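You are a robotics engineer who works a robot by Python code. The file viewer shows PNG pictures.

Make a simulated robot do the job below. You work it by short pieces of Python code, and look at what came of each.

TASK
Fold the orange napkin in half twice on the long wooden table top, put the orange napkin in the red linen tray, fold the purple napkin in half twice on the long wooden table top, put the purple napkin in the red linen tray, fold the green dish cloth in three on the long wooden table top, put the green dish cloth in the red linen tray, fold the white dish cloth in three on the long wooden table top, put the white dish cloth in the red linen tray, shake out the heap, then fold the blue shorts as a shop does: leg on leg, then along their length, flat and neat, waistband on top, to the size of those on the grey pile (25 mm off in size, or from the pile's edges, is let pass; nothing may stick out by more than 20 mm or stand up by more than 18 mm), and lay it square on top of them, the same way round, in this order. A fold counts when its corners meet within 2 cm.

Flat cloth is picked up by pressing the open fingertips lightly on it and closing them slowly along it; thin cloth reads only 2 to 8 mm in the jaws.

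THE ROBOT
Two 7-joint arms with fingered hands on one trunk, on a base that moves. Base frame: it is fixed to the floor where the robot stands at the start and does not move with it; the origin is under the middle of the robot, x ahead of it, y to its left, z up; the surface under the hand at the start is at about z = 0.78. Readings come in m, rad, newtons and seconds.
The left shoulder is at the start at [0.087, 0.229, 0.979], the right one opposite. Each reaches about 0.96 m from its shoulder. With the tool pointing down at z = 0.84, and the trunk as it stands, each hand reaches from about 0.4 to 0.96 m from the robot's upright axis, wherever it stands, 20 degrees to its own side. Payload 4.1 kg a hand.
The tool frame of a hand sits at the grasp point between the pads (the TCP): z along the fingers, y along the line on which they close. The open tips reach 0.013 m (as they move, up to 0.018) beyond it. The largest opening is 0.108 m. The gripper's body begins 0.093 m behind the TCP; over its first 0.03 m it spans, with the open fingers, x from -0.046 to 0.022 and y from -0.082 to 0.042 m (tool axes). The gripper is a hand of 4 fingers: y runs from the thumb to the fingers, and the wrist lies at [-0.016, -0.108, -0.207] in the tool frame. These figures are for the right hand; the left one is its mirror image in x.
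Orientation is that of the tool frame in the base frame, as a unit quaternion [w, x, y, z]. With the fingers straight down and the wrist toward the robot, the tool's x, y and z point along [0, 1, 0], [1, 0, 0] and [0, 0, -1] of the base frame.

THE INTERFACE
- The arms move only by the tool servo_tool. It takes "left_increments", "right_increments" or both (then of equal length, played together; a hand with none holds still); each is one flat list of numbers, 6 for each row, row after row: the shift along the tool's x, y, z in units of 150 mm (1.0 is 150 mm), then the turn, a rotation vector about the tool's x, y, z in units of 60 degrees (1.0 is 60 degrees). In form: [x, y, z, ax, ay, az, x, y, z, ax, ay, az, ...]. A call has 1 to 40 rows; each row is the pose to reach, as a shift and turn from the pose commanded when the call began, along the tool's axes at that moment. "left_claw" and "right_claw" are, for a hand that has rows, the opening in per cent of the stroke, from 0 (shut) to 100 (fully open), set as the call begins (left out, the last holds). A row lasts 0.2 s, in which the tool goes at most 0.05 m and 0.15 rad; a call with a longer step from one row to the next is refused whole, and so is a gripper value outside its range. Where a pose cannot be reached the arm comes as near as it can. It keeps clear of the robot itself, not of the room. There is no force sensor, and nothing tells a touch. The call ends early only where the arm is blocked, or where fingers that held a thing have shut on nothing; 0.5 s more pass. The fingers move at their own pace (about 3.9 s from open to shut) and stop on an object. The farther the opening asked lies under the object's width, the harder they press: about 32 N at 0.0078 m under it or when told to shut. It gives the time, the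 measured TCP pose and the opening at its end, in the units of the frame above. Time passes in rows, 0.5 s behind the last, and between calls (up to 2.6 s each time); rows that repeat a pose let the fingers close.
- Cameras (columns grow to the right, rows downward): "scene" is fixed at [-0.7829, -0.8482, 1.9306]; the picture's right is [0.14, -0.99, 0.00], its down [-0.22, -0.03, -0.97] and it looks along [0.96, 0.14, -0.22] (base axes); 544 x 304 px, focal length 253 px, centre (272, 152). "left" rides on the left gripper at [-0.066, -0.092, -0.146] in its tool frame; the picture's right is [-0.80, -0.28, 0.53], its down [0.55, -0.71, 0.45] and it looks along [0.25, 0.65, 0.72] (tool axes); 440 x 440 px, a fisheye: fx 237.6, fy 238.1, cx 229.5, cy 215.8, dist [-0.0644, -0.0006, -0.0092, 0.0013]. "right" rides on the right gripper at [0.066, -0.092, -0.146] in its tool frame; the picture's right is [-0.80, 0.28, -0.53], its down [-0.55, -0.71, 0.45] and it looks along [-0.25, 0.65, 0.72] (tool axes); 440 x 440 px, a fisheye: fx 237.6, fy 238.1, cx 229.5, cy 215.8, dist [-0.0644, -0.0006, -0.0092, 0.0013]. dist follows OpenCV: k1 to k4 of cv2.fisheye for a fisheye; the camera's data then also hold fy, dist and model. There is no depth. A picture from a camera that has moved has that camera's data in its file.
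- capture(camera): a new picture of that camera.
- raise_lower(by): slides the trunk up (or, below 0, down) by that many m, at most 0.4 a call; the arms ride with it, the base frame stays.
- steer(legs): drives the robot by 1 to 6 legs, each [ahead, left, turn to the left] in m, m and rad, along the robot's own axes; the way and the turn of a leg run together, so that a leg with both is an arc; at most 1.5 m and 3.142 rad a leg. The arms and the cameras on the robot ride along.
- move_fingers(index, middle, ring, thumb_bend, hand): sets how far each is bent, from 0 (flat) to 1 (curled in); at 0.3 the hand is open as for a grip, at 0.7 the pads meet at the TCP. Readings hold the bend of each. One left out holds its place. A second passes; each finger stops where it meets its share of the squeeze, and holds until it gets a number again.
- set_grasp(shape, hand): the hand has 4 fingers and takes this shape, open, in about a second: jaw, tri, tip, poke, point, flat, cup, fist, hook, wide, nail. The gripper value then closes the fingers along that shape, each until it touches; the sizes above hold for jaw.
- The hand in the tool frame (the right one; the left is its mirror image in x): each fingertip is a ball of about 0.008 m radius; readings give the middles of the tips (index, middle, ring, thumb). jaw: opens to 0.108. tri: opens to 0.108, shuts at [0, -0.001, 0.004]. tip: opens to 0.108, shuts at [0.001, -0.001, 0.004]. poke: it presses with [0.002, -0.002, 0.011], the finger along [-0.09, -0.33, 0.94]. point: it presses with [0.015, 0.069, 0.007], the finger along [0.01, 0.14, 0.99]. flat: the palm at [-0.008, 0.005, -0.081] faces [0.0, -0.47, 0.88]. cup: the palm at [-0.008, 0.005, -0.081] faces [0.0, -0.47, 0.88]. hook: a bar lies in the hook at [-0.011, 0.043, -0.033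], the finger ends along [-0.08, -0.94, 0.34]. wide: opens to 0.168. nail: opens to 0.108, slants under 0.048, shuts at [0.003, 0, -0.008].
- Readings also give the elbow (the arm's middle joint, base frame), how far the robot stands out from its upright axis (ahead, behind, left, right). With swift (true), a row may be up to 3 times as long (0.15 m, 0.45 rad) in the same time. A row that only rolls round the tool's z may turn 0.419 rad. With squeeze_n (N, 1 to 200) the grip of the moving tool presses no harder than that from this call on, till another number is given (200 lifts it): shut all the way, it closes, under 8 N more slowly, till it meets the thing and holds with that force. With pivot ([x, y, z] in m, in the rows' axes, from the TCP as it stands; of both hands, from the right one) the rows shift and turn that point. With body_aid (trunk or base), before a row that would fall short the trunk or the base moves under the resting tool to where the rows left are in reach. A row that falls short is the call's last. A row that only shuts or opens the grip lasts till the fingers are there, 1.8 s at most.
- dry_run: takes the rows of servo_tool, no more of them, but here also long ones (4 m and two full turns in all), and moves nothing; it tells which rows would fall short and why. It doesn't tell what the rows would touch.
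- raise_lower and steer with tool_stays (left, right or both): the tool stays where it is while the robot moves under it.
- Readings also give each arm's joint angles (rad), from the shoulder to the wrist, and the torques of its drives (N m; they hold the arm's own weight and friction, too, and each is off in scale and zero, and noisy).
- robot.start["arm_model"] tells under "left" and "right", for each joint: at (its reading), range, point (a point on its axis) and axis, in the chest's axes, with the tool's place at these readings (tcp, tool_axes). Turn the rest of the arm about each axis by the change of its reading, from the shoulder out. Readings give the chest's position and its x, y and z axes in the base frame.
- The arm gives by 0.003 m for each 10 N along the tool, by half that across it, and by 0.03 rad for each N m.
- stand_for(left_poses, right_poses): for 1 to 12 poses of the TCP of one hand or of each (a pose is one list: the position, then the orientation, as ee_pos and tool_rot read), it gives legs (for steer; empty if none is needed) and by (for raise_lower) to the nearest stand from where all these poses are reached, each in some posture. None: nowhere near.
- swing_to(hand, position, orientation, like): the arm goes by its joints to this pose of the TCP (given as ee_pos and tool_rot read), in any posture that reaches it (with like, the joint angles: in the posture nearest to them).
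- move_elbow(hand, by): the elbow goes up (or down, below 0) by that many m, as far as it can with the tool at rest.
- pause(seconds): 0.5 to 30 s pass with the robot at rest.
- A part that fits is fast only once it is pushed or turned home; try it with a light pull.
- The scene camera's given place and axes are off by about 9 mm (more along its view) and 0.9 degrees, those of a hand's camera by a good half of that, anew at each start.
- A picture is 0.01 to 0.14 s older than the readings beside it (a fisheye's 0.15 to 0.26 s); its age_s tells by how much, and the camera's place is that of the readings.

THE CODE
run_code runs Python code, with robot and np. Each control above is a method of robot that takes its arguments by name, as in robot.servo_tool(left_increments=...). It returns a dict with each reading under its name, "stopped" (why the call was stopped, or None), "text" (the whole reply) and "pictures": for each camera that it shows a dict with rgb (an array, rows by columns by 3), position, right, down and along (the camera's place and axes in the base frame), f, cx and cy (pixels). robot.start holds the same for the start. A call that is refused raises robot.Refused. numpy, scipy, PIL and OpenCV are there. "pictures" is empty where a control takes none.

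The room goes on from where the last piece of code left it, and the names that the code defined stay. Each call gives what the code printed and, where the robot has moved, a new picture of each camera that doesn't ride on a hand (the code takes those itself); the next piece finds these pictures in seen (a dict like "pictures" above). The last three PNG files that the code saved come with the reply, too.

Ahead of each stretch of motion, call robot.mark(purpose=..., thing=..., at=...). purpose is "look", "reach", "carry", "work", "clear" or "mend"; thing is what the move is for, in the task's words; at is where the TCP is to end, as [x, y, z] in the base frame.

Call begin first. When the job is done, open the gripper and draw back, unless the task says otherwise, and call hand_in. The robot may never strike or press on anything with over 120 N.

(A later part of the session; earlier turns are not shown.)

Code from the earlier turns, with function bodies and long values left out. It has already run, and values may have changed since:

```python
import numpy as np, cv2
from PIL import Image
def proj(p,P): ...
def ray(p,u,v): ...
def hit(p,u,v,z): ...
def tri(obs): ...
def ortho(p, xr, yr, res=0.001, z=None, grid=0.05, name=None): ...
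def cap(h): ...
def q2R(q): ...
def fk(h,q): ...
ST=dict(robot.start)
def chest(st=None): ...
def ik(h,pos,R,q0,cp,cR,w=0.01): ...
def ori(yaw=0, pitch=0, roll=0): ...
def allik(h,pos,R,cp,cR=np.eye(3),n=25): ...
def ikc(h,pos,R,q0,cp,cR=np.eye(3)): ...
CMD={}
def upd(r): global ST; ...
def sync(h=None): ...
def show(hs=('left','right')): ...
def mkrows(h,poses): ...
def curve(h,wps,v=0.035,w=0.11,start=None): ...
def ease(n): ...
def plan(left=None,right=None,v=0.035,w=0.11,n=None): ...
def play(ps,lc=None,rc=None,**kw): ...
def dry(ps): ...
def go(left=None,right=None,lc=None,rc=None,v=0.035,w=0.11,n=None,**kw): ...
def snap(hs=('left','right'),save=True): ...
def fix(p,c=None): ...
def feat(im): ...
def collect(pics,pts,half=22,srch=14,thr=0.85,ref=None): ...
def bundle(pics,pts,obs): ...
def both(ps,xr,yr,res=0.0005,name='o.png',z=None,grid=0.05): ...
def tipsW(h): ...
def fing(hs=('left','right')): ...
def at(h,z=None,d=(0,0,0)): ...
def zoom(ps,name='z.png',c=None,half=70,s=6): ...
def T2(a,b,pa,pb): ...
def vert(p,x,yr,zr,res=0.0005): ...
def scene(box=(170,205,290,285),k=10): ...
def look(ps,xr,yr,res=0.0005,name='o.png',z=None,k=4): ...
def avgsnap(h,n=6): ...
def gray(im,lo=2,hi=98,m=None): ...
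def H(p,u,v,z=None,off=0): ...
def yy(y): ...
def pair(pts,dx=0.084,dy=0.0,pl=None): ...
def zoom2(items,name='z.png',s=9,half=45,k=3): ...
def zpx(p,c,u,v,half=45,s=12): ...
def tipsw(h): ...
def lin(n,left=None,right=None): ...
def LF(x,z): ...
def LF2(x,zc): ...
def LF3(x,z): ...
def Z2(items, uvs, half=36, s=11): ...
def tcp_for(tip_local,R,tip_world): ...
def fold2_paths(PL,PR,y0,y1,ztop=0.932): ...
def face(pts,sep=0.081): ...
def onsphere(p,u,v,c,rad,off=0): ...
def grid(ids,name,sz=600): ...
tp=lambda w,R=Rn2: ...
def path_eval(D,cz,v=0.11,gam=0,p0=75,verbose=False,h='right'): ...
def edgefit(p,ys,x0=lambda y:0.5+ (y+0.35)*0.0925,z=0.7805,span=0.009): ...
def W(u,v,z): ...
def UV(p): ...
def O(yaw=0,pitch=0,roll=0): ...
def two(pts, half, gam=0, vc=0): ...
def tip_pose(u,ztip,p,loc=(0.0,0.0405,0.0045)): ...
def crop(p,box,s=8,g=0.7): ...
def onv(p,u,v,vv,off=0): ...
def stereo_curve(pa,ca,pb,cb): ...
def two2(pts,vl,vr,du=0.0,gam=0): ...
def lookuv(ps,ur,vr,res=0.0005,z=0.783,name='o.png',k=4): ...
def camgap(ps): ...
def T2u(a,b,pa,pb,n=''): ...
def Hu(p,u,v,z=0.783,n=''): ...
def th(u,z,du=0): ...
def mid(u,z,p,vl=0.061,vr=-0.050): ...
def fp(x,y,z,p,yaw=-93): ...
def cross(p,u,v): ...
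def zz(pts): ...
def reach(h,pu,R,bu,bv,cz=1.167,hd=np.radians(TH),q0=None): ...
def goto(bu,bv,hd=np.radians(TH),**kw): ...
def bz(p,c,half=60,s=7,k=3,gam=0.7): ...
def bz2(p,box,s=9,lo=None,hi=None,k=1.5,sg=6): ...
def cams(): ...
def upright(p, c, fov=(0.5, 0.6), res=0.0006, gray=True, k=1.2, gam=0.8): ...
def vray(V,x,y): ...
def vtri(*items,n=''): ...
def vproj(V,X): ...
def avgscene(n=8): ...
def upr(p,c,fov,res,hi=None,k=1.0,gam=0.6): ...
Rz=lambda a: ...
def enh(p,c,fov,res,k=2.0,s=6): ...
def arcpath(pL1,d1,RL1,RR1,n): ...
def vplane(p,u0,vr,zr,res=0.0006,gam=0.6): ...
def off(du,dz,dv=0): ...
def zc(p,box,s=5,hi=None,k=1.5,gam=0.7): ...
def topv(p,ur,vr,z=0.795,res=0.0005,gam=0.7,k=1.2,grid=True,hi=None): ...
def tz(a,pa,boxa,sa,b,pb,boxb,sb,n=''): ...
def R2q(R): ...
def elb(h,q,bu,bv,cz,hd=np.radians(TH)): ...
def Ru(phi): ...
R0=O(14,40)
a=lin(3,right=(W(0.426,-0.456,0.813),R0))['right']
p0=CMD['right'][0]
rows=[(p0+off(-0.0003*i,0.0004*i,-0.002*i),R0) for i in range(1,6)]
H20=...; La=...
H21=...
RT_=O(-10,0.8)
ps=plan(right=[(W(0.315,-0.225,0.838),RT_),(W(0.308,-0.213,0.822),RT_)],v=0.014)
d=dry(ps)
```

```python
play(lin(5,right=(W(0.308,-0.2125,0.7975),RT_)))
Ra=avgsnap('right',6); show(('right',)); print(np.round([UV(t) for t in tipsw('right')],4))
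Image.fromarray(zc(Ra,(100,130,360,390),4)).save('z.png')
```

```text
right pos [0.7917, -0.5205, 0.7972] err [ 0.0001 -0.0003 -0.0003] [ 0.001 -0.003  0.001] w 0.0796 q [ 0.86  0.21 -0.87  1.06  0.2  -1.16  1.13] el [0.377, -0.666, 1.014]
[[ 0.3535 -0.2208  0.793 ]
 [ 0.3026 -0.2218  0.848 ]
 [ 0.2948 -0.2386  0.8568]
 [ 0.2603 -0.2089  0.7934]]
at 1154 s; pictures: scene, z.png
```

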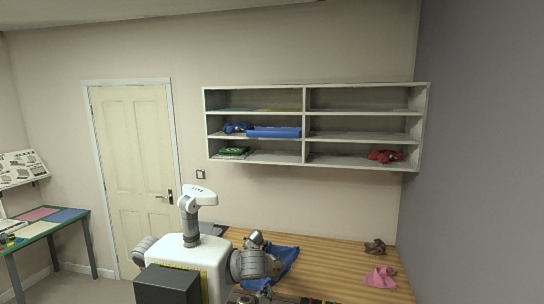

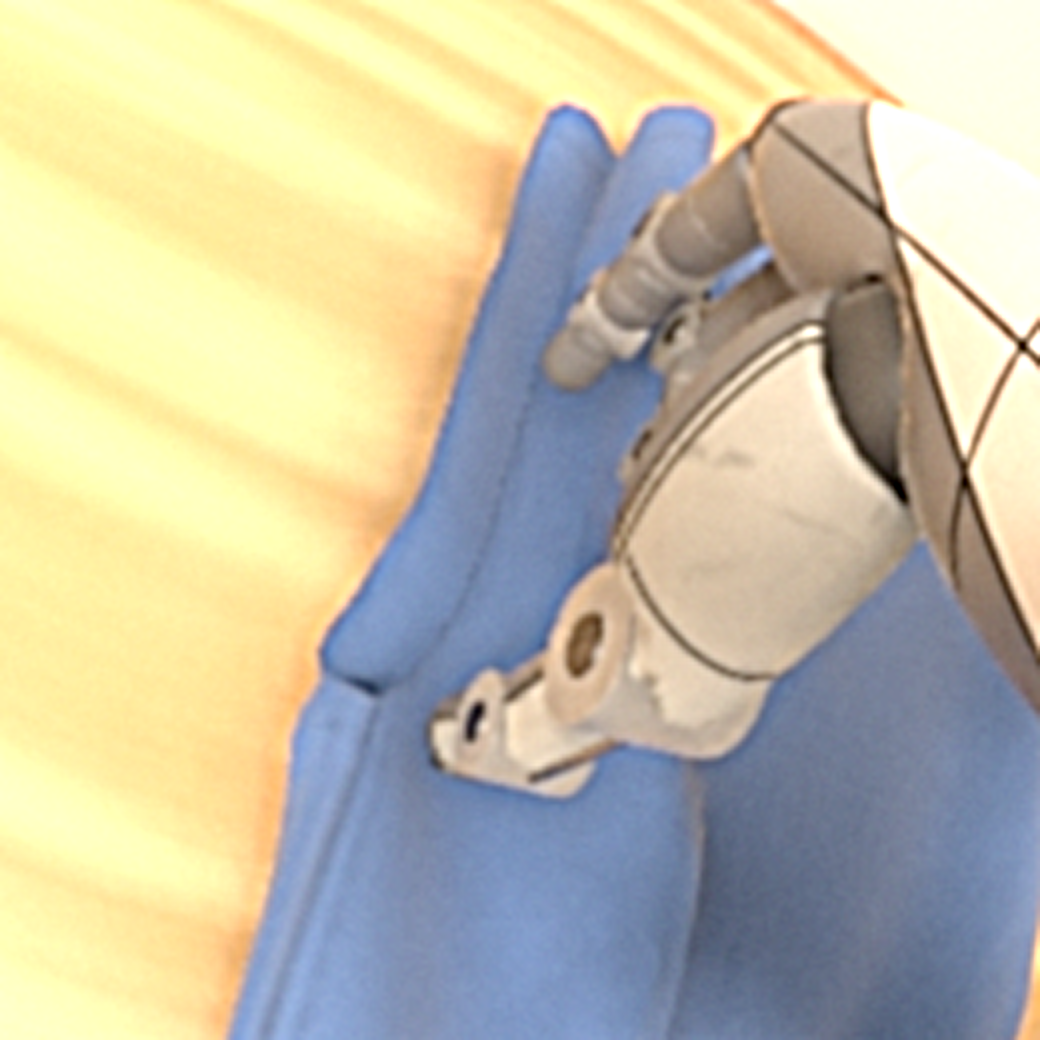

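```python
ps=plan(right=[(W(0.308,-0.208,0.7965),O(-9,0.8)),(W(0.308,-0.186,0.7965),O(-4,0.8))],n=8)
play(ps)
Ra=avgsnap('right',6); La=avgsnap('left',4); show(('right',)); print(np.round([UV(t) for t in tipsw('right')],4))
Image.fromarray(zc(Ra,(100,130,400,430),3.5)).save('z.png')
a,V=upr(La,W(0.3,-0.27,0.82),(0.6,0.2),0.0004); Image.fromarray(a).save('u.png')
```

```text
right pos [0.7945, -0.4945, 0.7966] err [ 0.0004 -0.0006  0.0001] [-0.003 -0.001  0.   ] w 0.0789 q [ 0.88  0.19 -0.89  1.03  0.23 -1.11  1.06] el [0.382, -0.655, 1.0181]
[[ 0.3545 -0.1899  0.7923]
 [ 0.304  -0.196   0.8475]
 [ 0.298  -0.2134  0.8564]
 [ 0.2606 -0.1878  0.7929]]
at 1156 s; pictures: scene, z.png, u.png
```

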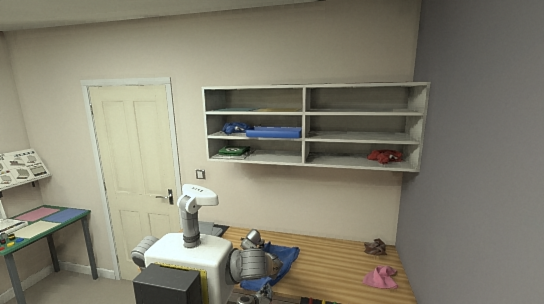

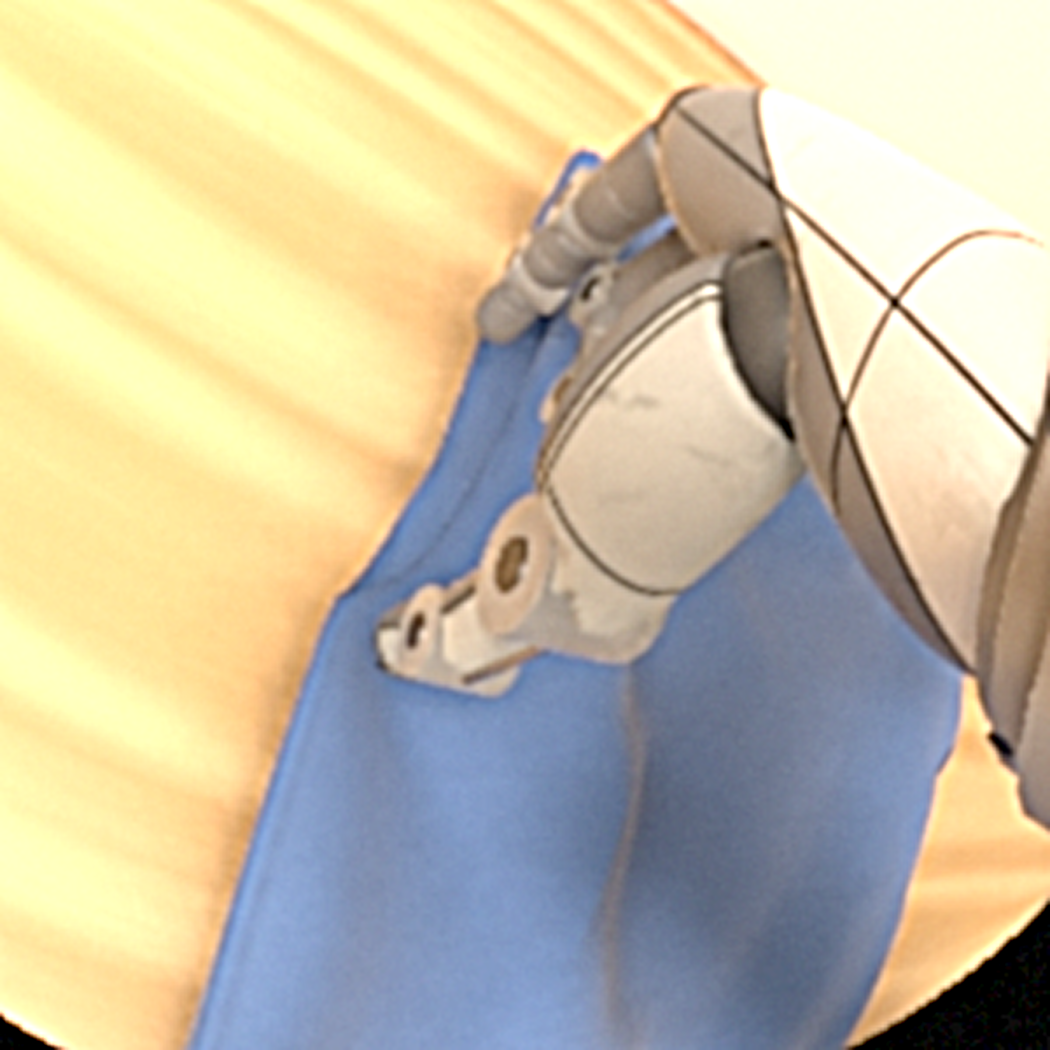

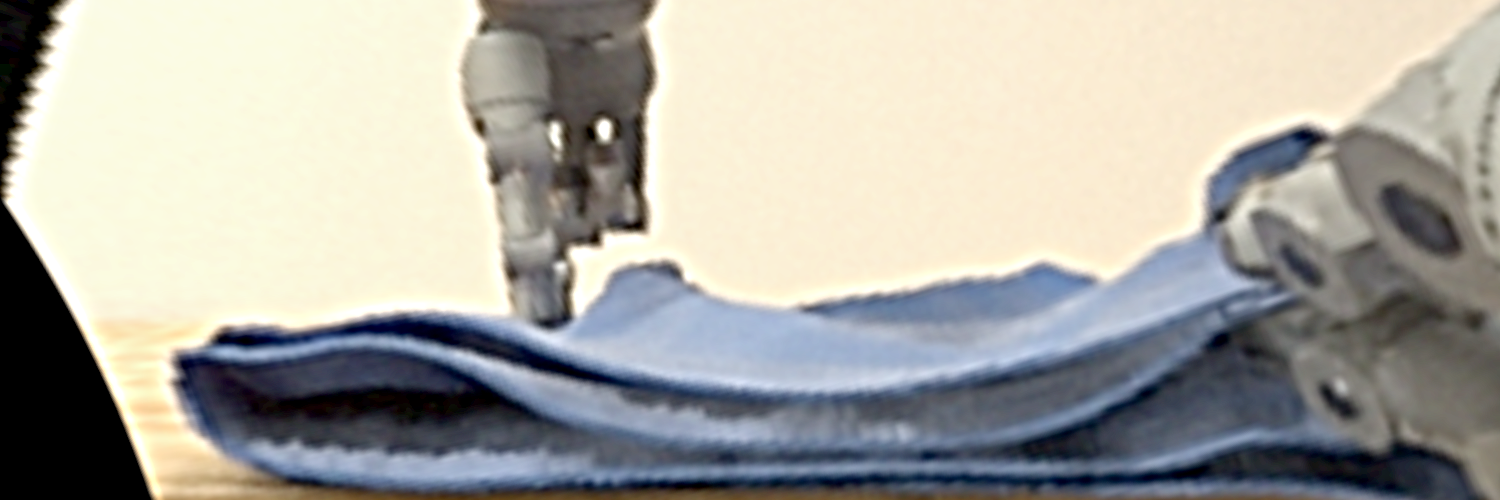

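```python
ps=plan(right=[(W(0.308,-0.187,0.82),O(-4,0.8)),(W(0.33,-0.26,0.875),O(-2,0.8))],v=0.02)
play(ps)
Ra=avgsnap('right',8); La=avgsnap('left',4); H22=[La,Ra]
Image.fromarray(np.hstack([topv(H21[1],(0.1,0.5),(-0.36,-0.13),0.787,0.0004),topv(Ra,(0.1,0.5),(-0.36,-0.13),0.787,0.0004)])).save('u.png'); cams()
```

```text
at 1158 s; pictures: scene, u.png, cams.png
```

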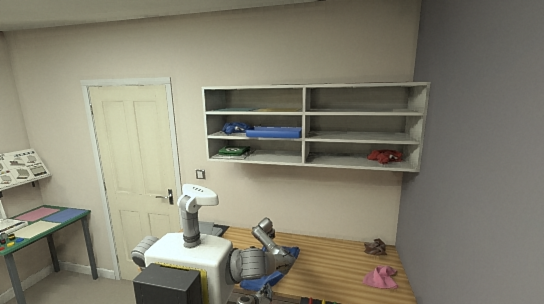

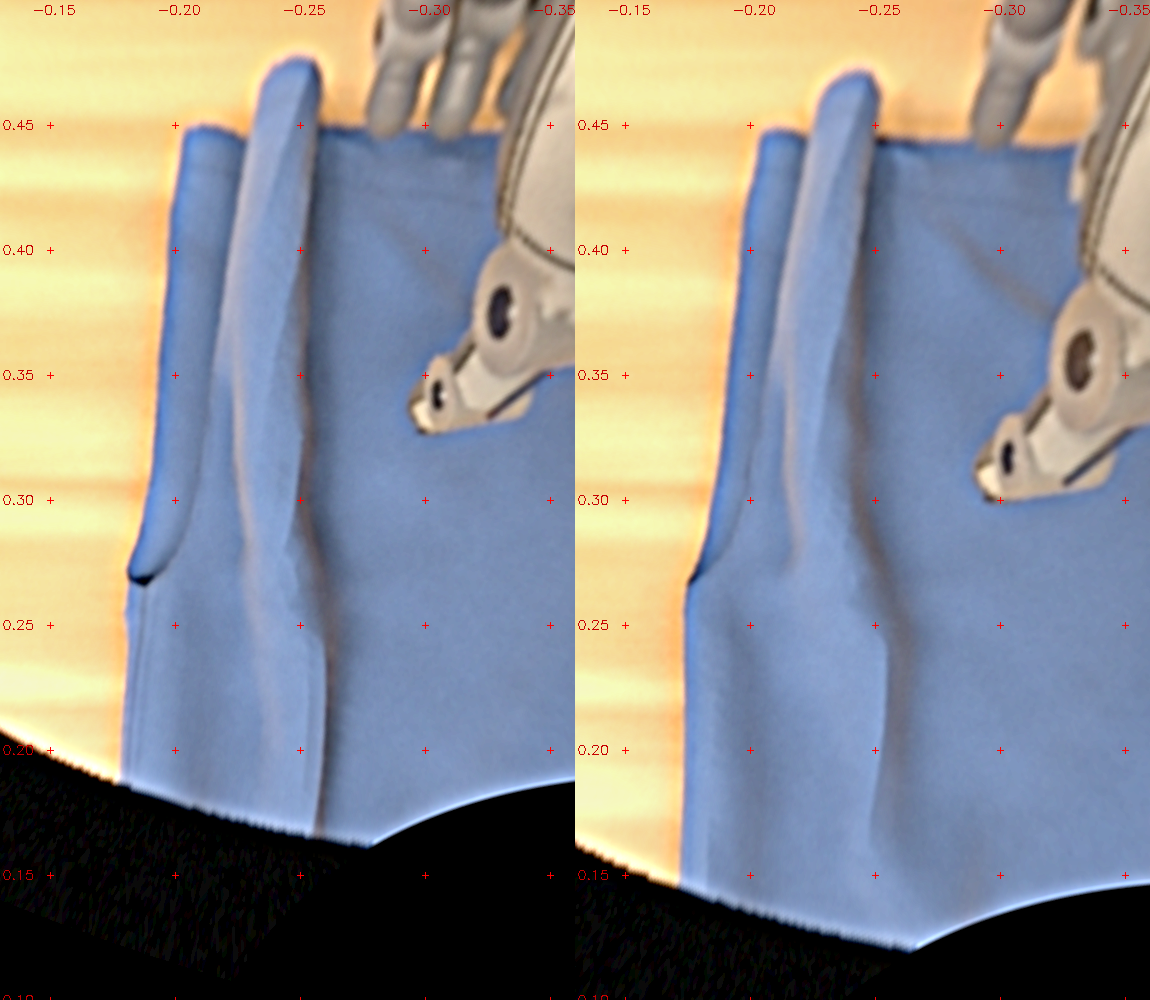

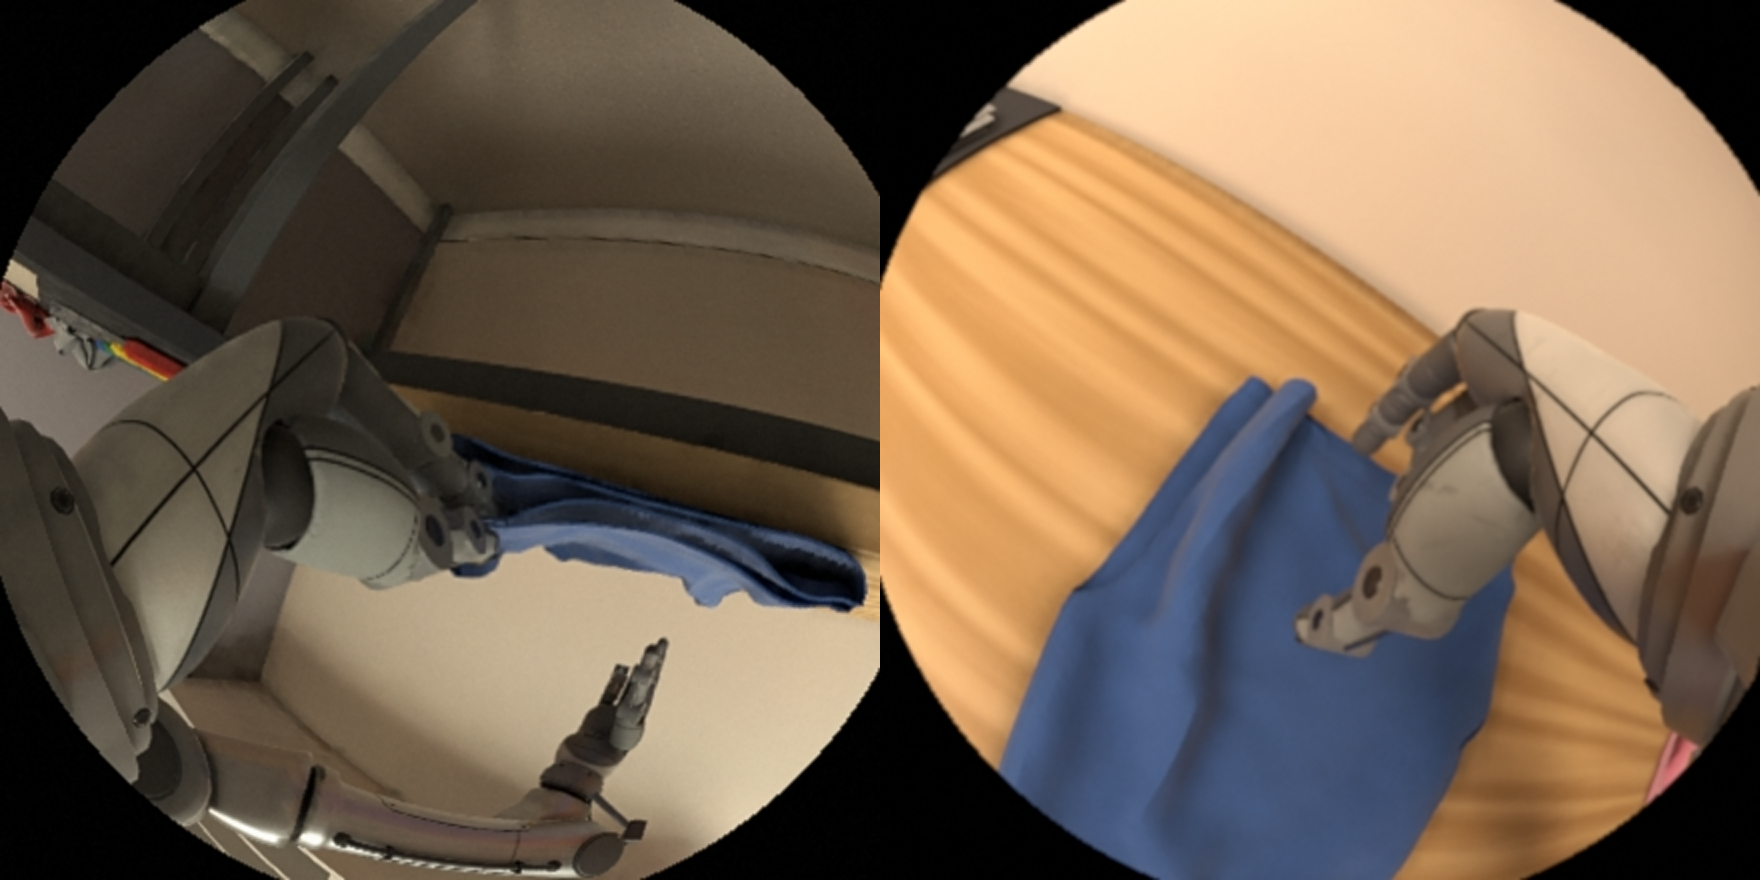

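```python
RT_=O(0,0.8)
robot.mark(purpose='work',thing='smooth the blue shorts flat',at=[float(x) for x in W(0.348,-0.17,0.80)])
ps=plan(right=[(W(0.346,-0.282,0.83),RT_),(W(0.348,-0.278,0.803),RT_),(W(0.348,-0.262,0.7995),RT_),(W(0.348,-0.215,0.7995),RT_)],v=0.009)
d=dry(ps)
if 'every row is in reach' in d['text']:
    play(ps)
    Ra=avgsnap('right',4); La=avgsnap('left',4); show(('right',)); cams()
```

```text
every row is in reach
right fingertips at the last pose, as now bent (base frame): [[0.878, -0.531, 0.795], [0.826, -0.536, 0.85], [0.821, -0.553, 0.859], [0.785, -0.527, 0.796]]
right pos [0.8314, -0.5272, 0.7994] err [ 0.0002 -0.0007 -0.0001] [-0.004  0.001 -0.002] w 0.0796 q [ 0.96  0.19 -0.88  0.85  0.36 -0.96  0.9 ] el [0.4, -0.652, 1.043]
at 1162 s; pictures: scene, cams.png
```

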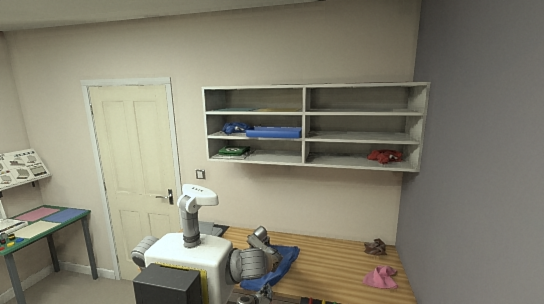

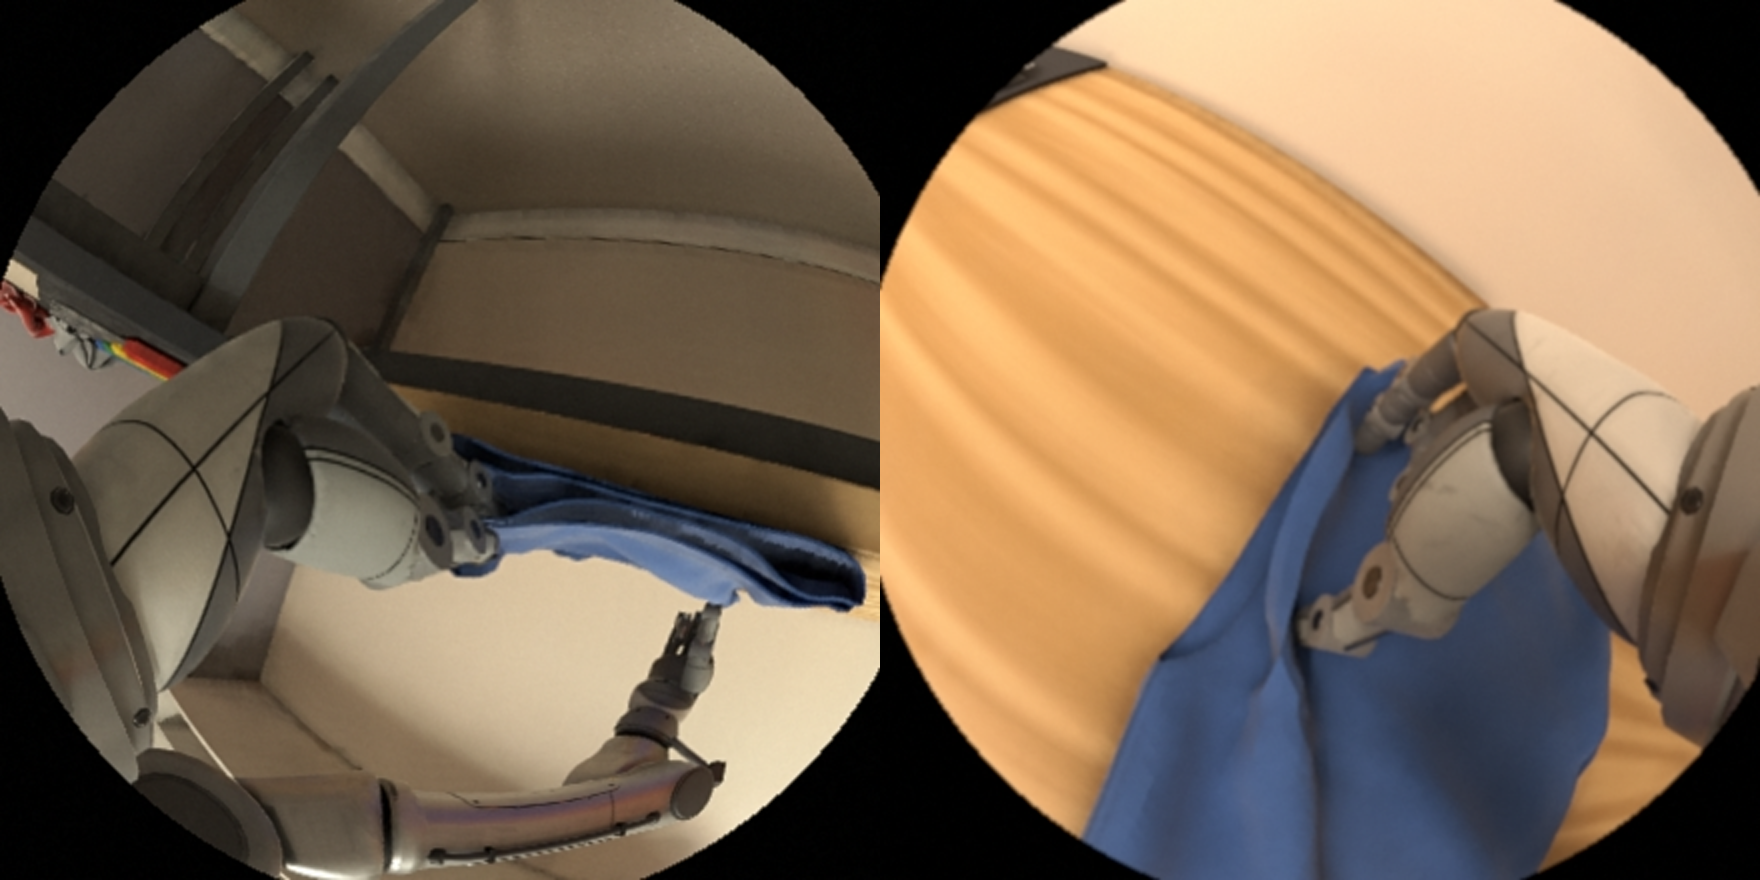

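```python
Ra=avgsnap('right',10)
Image.fromarray(zc(Ra,(110,160,330,420),5,k=2.0)).save('z.png')
Image.fromarray(topv(Ra,(0.15,0.5),(-0.5,-0.1),0.787,0.0004)).save('u.png')
```

```text
at 1162 s; pictures: z.png, u.png
```

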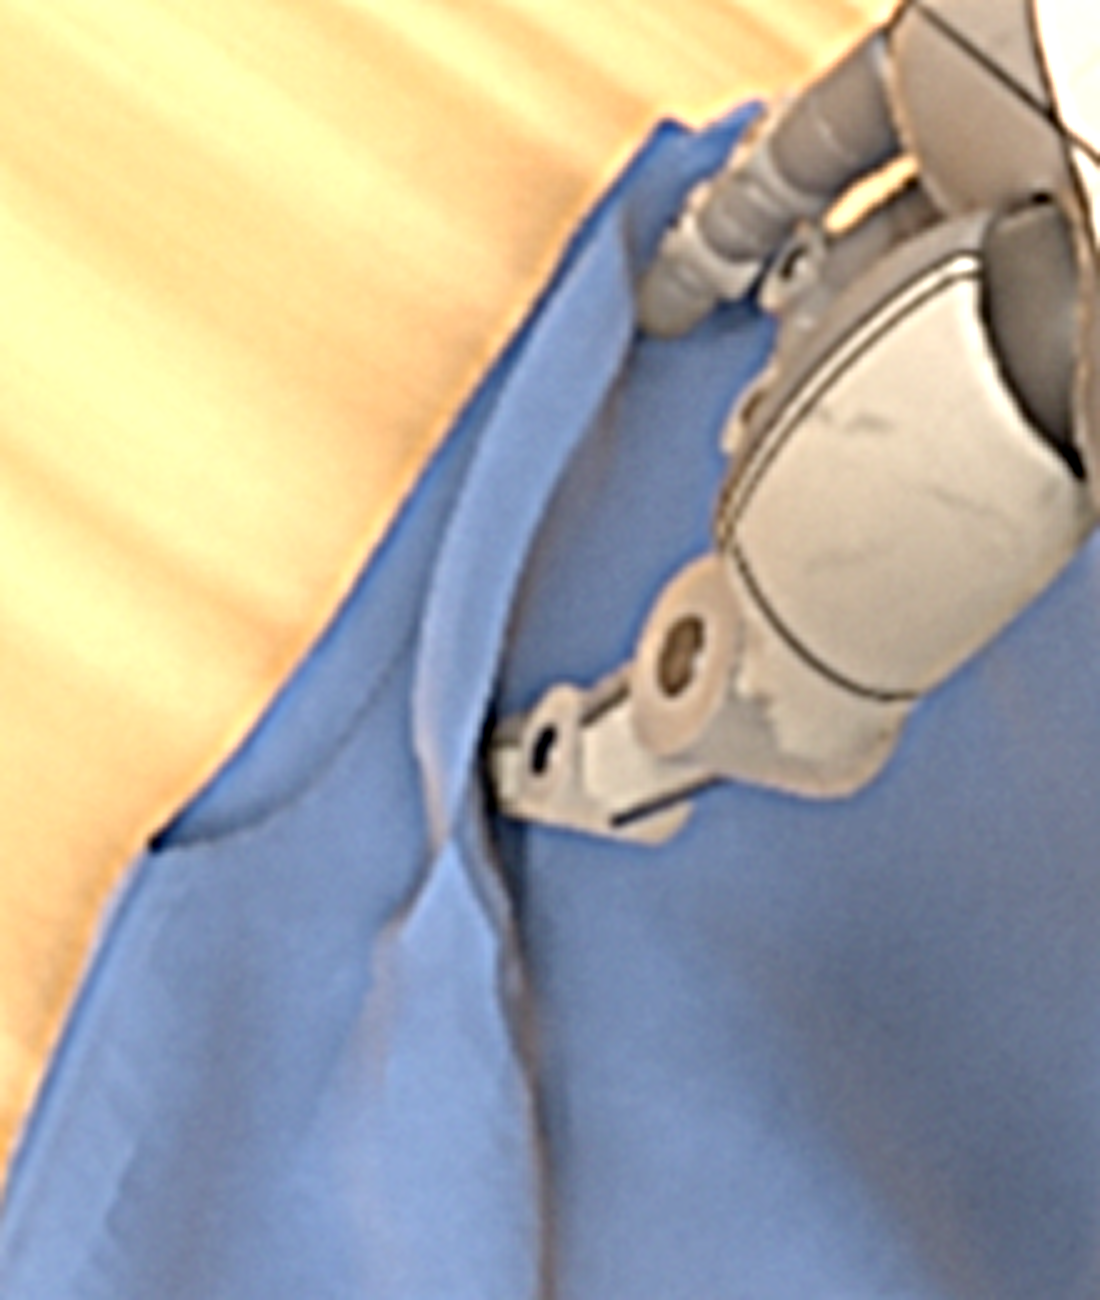

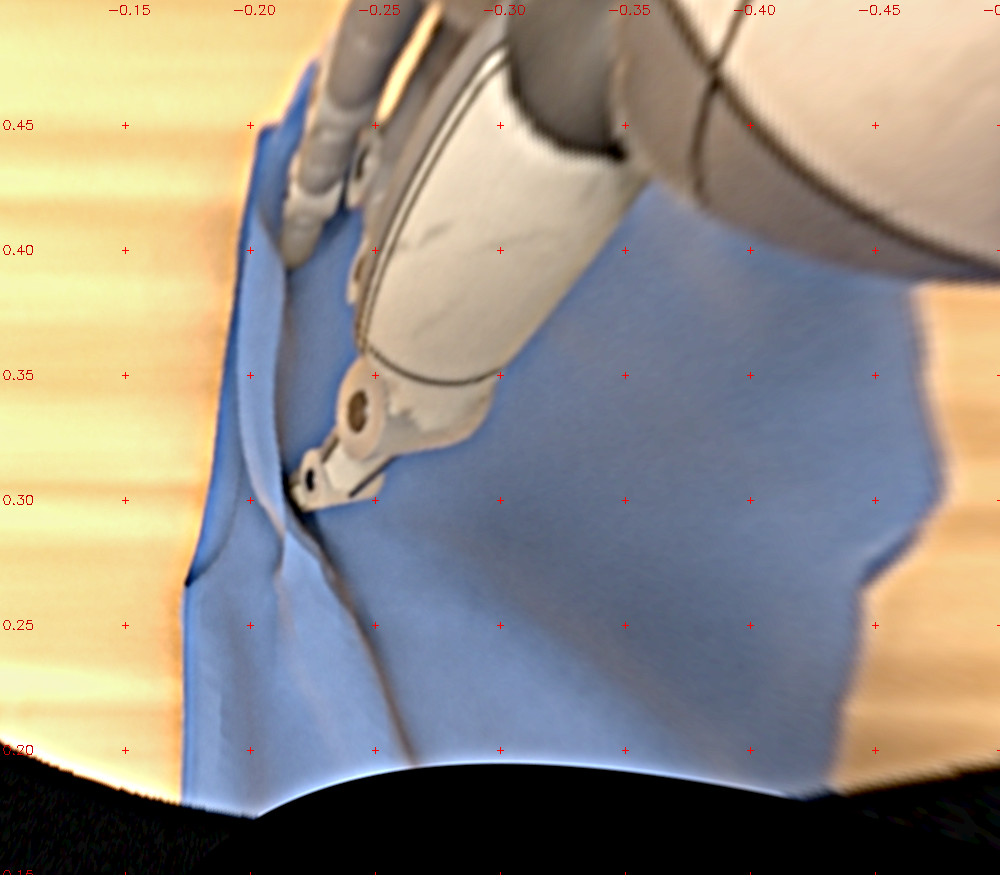

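```python
robot.mark(purpose='clear',thing='blue shorts',at=[float(x) for x in W(0.08,-0.42,0.98)])
ps=plan(right=[(W(0.348,-0.222,0.83),RT_),(W(0.28,-0.32,0.93),O(0,0)),(W(0.09,-0.43,0.99),O(0,-6))],v=0.03); d=dry(ps)
play(ps)
r=upd(robot.set_grasp(shape='jaw',hand='right'))
p0,R0=CMD['left']
rows=[(p0+off(0,0.0012*i,-0.0018*i),R0) for i in range(1,6)]
c=curve('left',[(p0+off(-0.002,0.006,-0.034),R0),(p0+off(-0.04,0.012,-0.04),R0)],0.012,start=rows[-1]); b=[c[1](u) for u in ease(7)]
d=dry({'left':rows+b})
if 'every row is in reach' in d['text']:
    play({'left':rows+b},lc=28)
    Ra=avgsnap('right',6); La=avgsnap('left',4); cams(); show(); H23=[La,Ra]
    Image.fromarray(topv(Ra,(-0.08,0.52),(-0.52,-0.1),0.787,0.0005)).save('u.png')
```

```text
every row is in reach
right fingertips at the last pose, as now bent (base frame): [[0.6, -0.72, 0.98], [0.555, -0.726, 1.041], [0.551, -0.743, 1.05], [0.507, -0.717, 0.992]]
every row is in reach
left fingertips at the last pose, as now bent (base frame): [[0.423, -0.637, 0.814], [0.421, -0.648, 0.829], [0.416, -0.659, 0.846], [0.421, -0.636, 0.827]]
left pos [0.4174, -0.6408, 0.8248] err [ 0.0001  0.     -0.0002] [ 0.     0.001 -0.003] w 0.0303 q [ 0.49 -0.09 -1.68  1.41 -0.8  -1.34 -0.59] el [0.263, -0.243, 0.905]
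right pos [0.5546, -0.7173, 0.9906] err [ 0.0003 -0.0008  0.0006] [-0.005 -0.005 -0.001] w 0.1047 q [ 0.51  0.89 -0.44  2.27  0.71 -1.73  0.94] el [0.232, -0.916, 1.049]
at 1170 s; pictures: scene, cams.png, u.png
```

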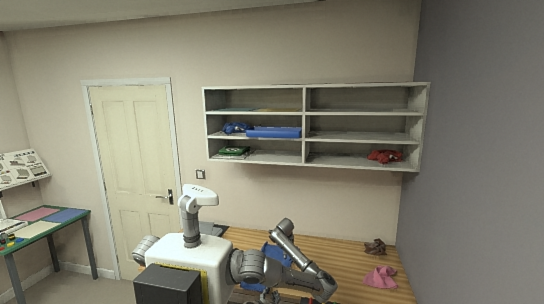

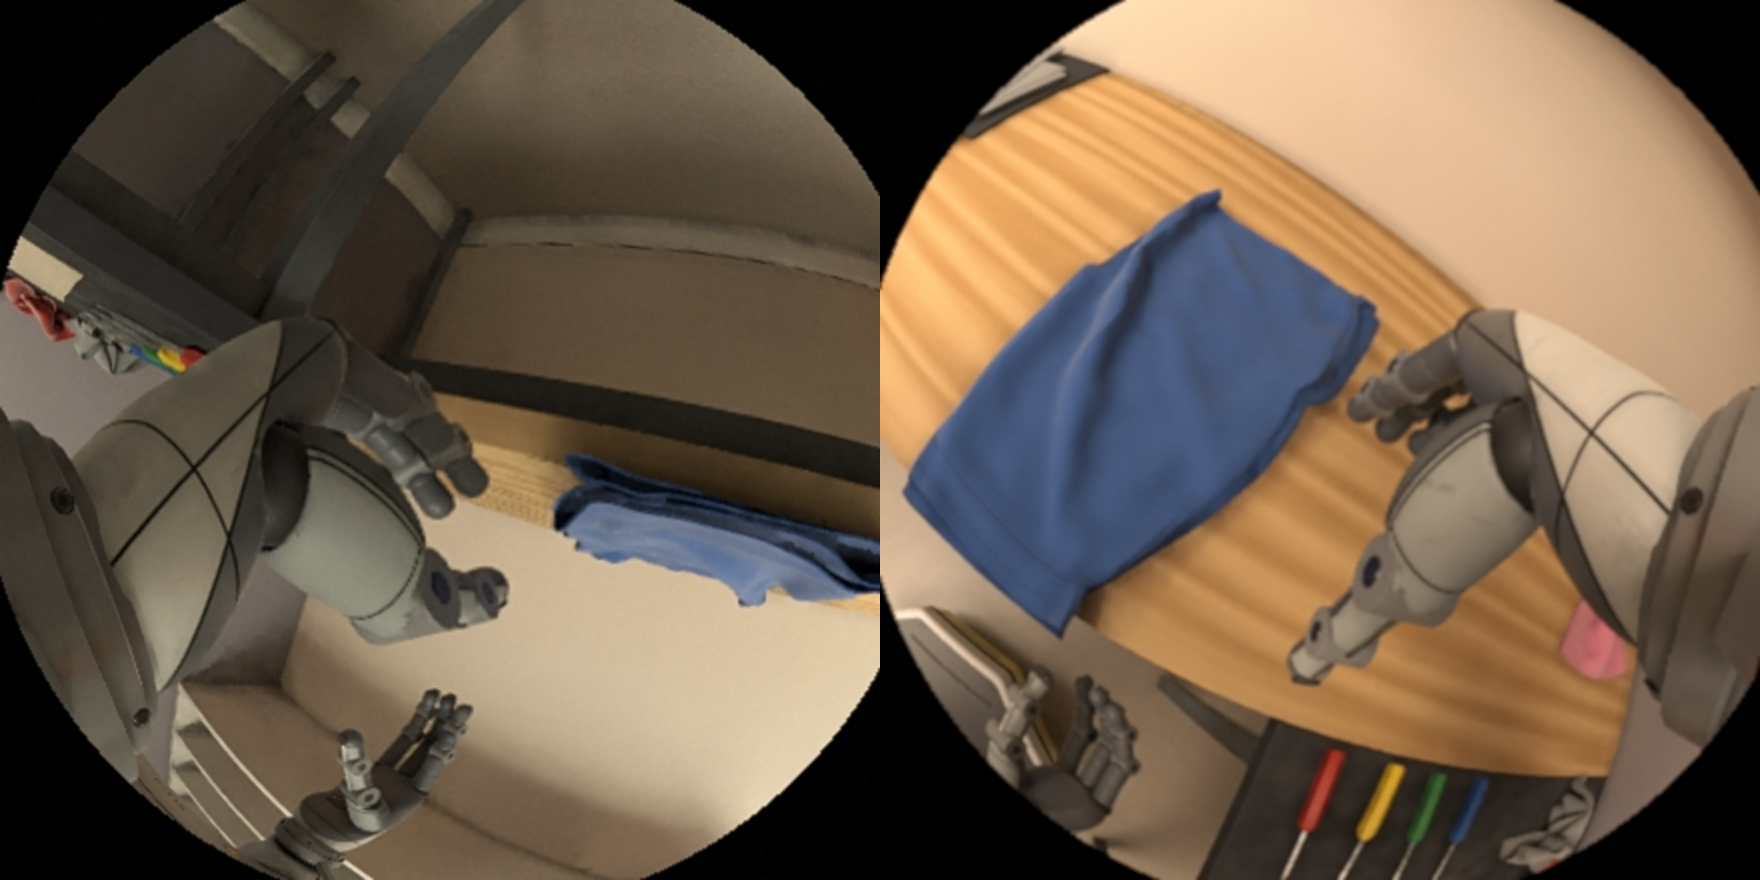

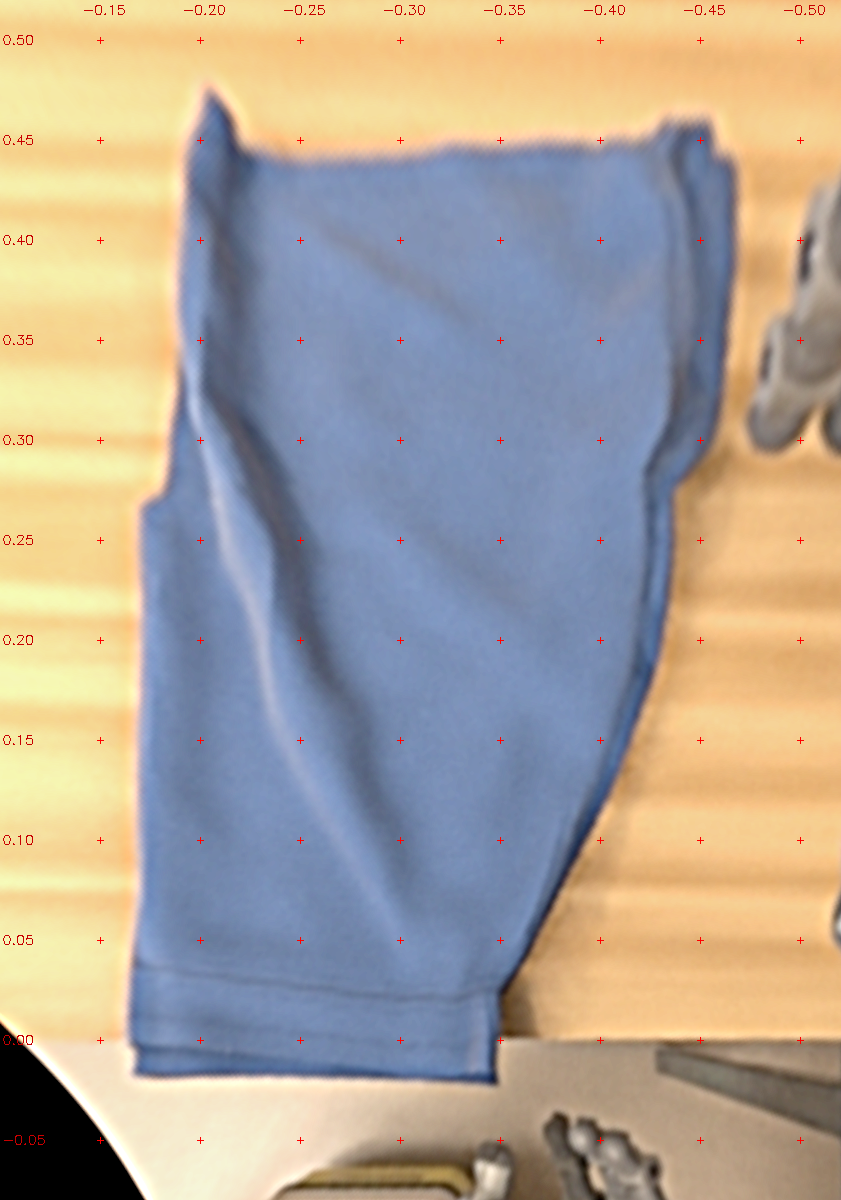

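```python
robot.mark(purpose='reach',thing='blue shorts, folded waistband',at=[float(x) for x in W(-0.012,-0.182,0.787)])
r=upd(robot.steer(legs=[[-0.065,0,0]])); sync(); bu,bv=UV([*ST['robot x, y, heading'][:2],0])[:2]; print(r['stopped'],bu,bv,[np.round(UV(CMD[h][0]),4) for h in CMD])
RS=O(0,0.8,4)
ps=plan(left=[(W(-0.10,-0.27,0.86),Ru(80)*O(0,72)),(W(-0.075,-0.15,0.86),Ru(25)*O(0,58,-6)),(W(-0.06,-0.10,0.85),O(0,45,-10))],right=[(W(0.05,-0.42,0.97),O(0,-4)),(W(0.075,-0.33,0.90),O(0,0,2)),(W(0.08,-0.255,0.83),RS)],v=0.025,w=0.12)
def mind(ps):
    ptsL=np.array([[0,0,0],[0,0.05,-0.06],[0.01,0,-0.12],[-0.066,-0.092,-0.146],[0.016,-0.108,-0.207]]); ptsR=ptsL*[-1,1,1]
    return min(np.linalg.norm((a[0]+a[1].apply(ptsL))[:,None]-(b[0]+b[1].apply(ptsR))[None],axis=2).min() for a,b in zip(ps['left'],ps['right']))
print(len(ps['left']),camgap(ps),mind(ps)); d=dry(ps)
```

```text
None -0.5432810174453132 -0.1491079678742397 [array([-0.1168, -0.3678,  0.8247]), array([ 0.0272, -0.4304,  0.9892])]
23 0.24368862920421452 0.12791884809482862
every row is in reach
left fingertips at the last pose, as now bent (base frame): [[0.452, -0.384, 0.865], [0.456, -0.366, 0.863], [0.457, -0.348, 0.863], [0.42, -0.371, 0.831]]
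right fingertips at the last pose, as now bent (base frame): [[0.621, -0.538, 0.828], [0.62, -0.555, 0.827], [0.619, -0.573, 0.828], [0.499, -0.542, 0.827]]
at 1171 s; pictures: scene
```

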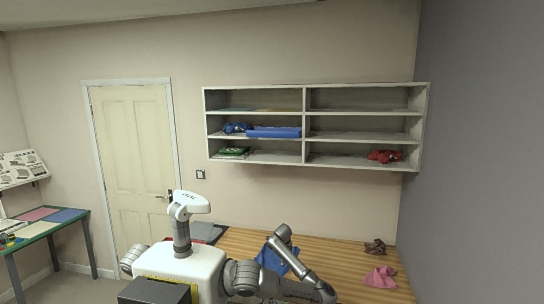

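```python
play(ps,lc=45,rc=36)
ps=plan(right=[(W(0.08,-0.24,0.803),RS),(W(0.079,-0.238,0.7962),RS),(W(0.073,-0.238,0.7955),RS),(W(0.071,-0.238,0.7935),RS),(W(0.059,-0.238,0.7935),RS)],v=0.005)
print(len(ps['right'])); play(ps)
Ra=avgsnap('right',4); La=avgsnap('left',6); cams(); show()
Image.fromarray(topv(La,(-0.08,0.1),(-0.38,-0.12),0.79,0.0003)).save('u.png')
```

```text
14
left pos [0.4353, -0.3733, 0.8507] err [-0.0004  0.0007  0.0007] [-0.004 -0.004 -0.003] w 0.0473 q [ 0.22  0.58 -1.27  1.95 -1.11 -1.17  1.77] el [0.151, 0.025, 0.919]
right pos [0.5413, -0.521, 0.7963] err [0.     0.0015 0.0028] [-0.006 -0.004  0.002] w 0.0405 q [ 0.45  0.44 -0.87  1.85  0.08 -1.36  1.09] el [0.181, -0.765, 0.935]
at 1180 s; pictures: scene, cams.png, u.png
```

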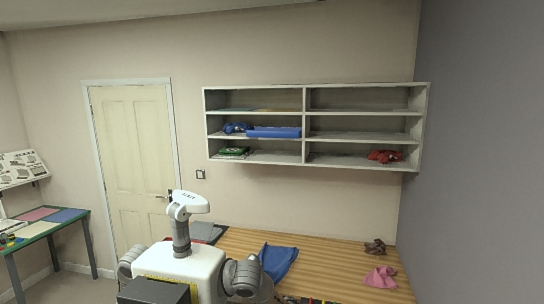

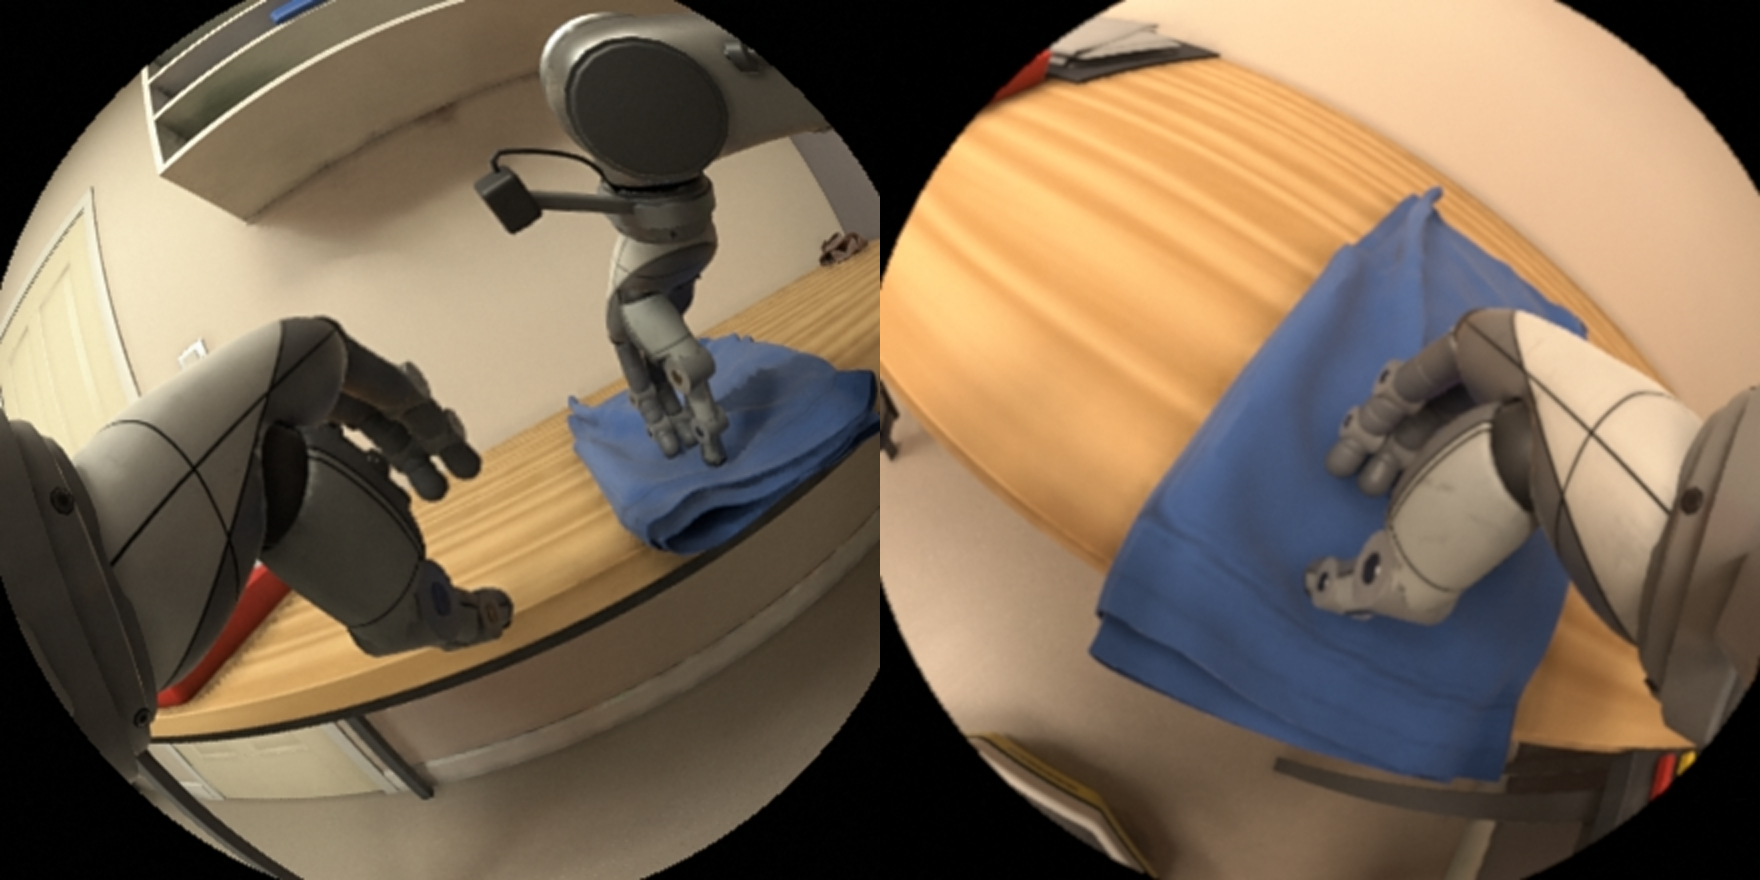

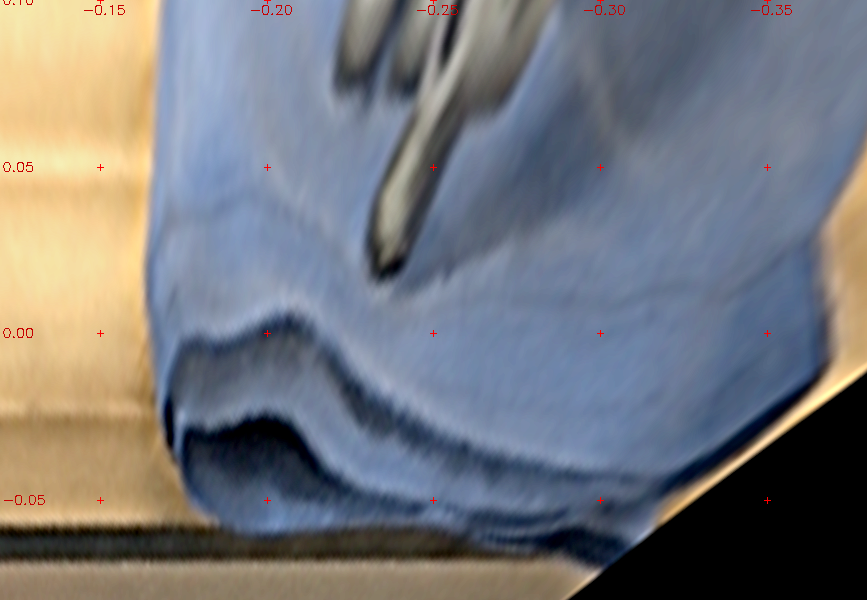

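```python
Ra=avgsnap('right',8); print(UV(Ra['position']))
Image.fromarray(topv(Ra,(-0.07,0.1),(-0.38,-0.12),0.786,0.00025)).save('u.png')
```

```text
[-0.0354 -0.1803  0.9448]
at 1180 s; pictures: u.png
```

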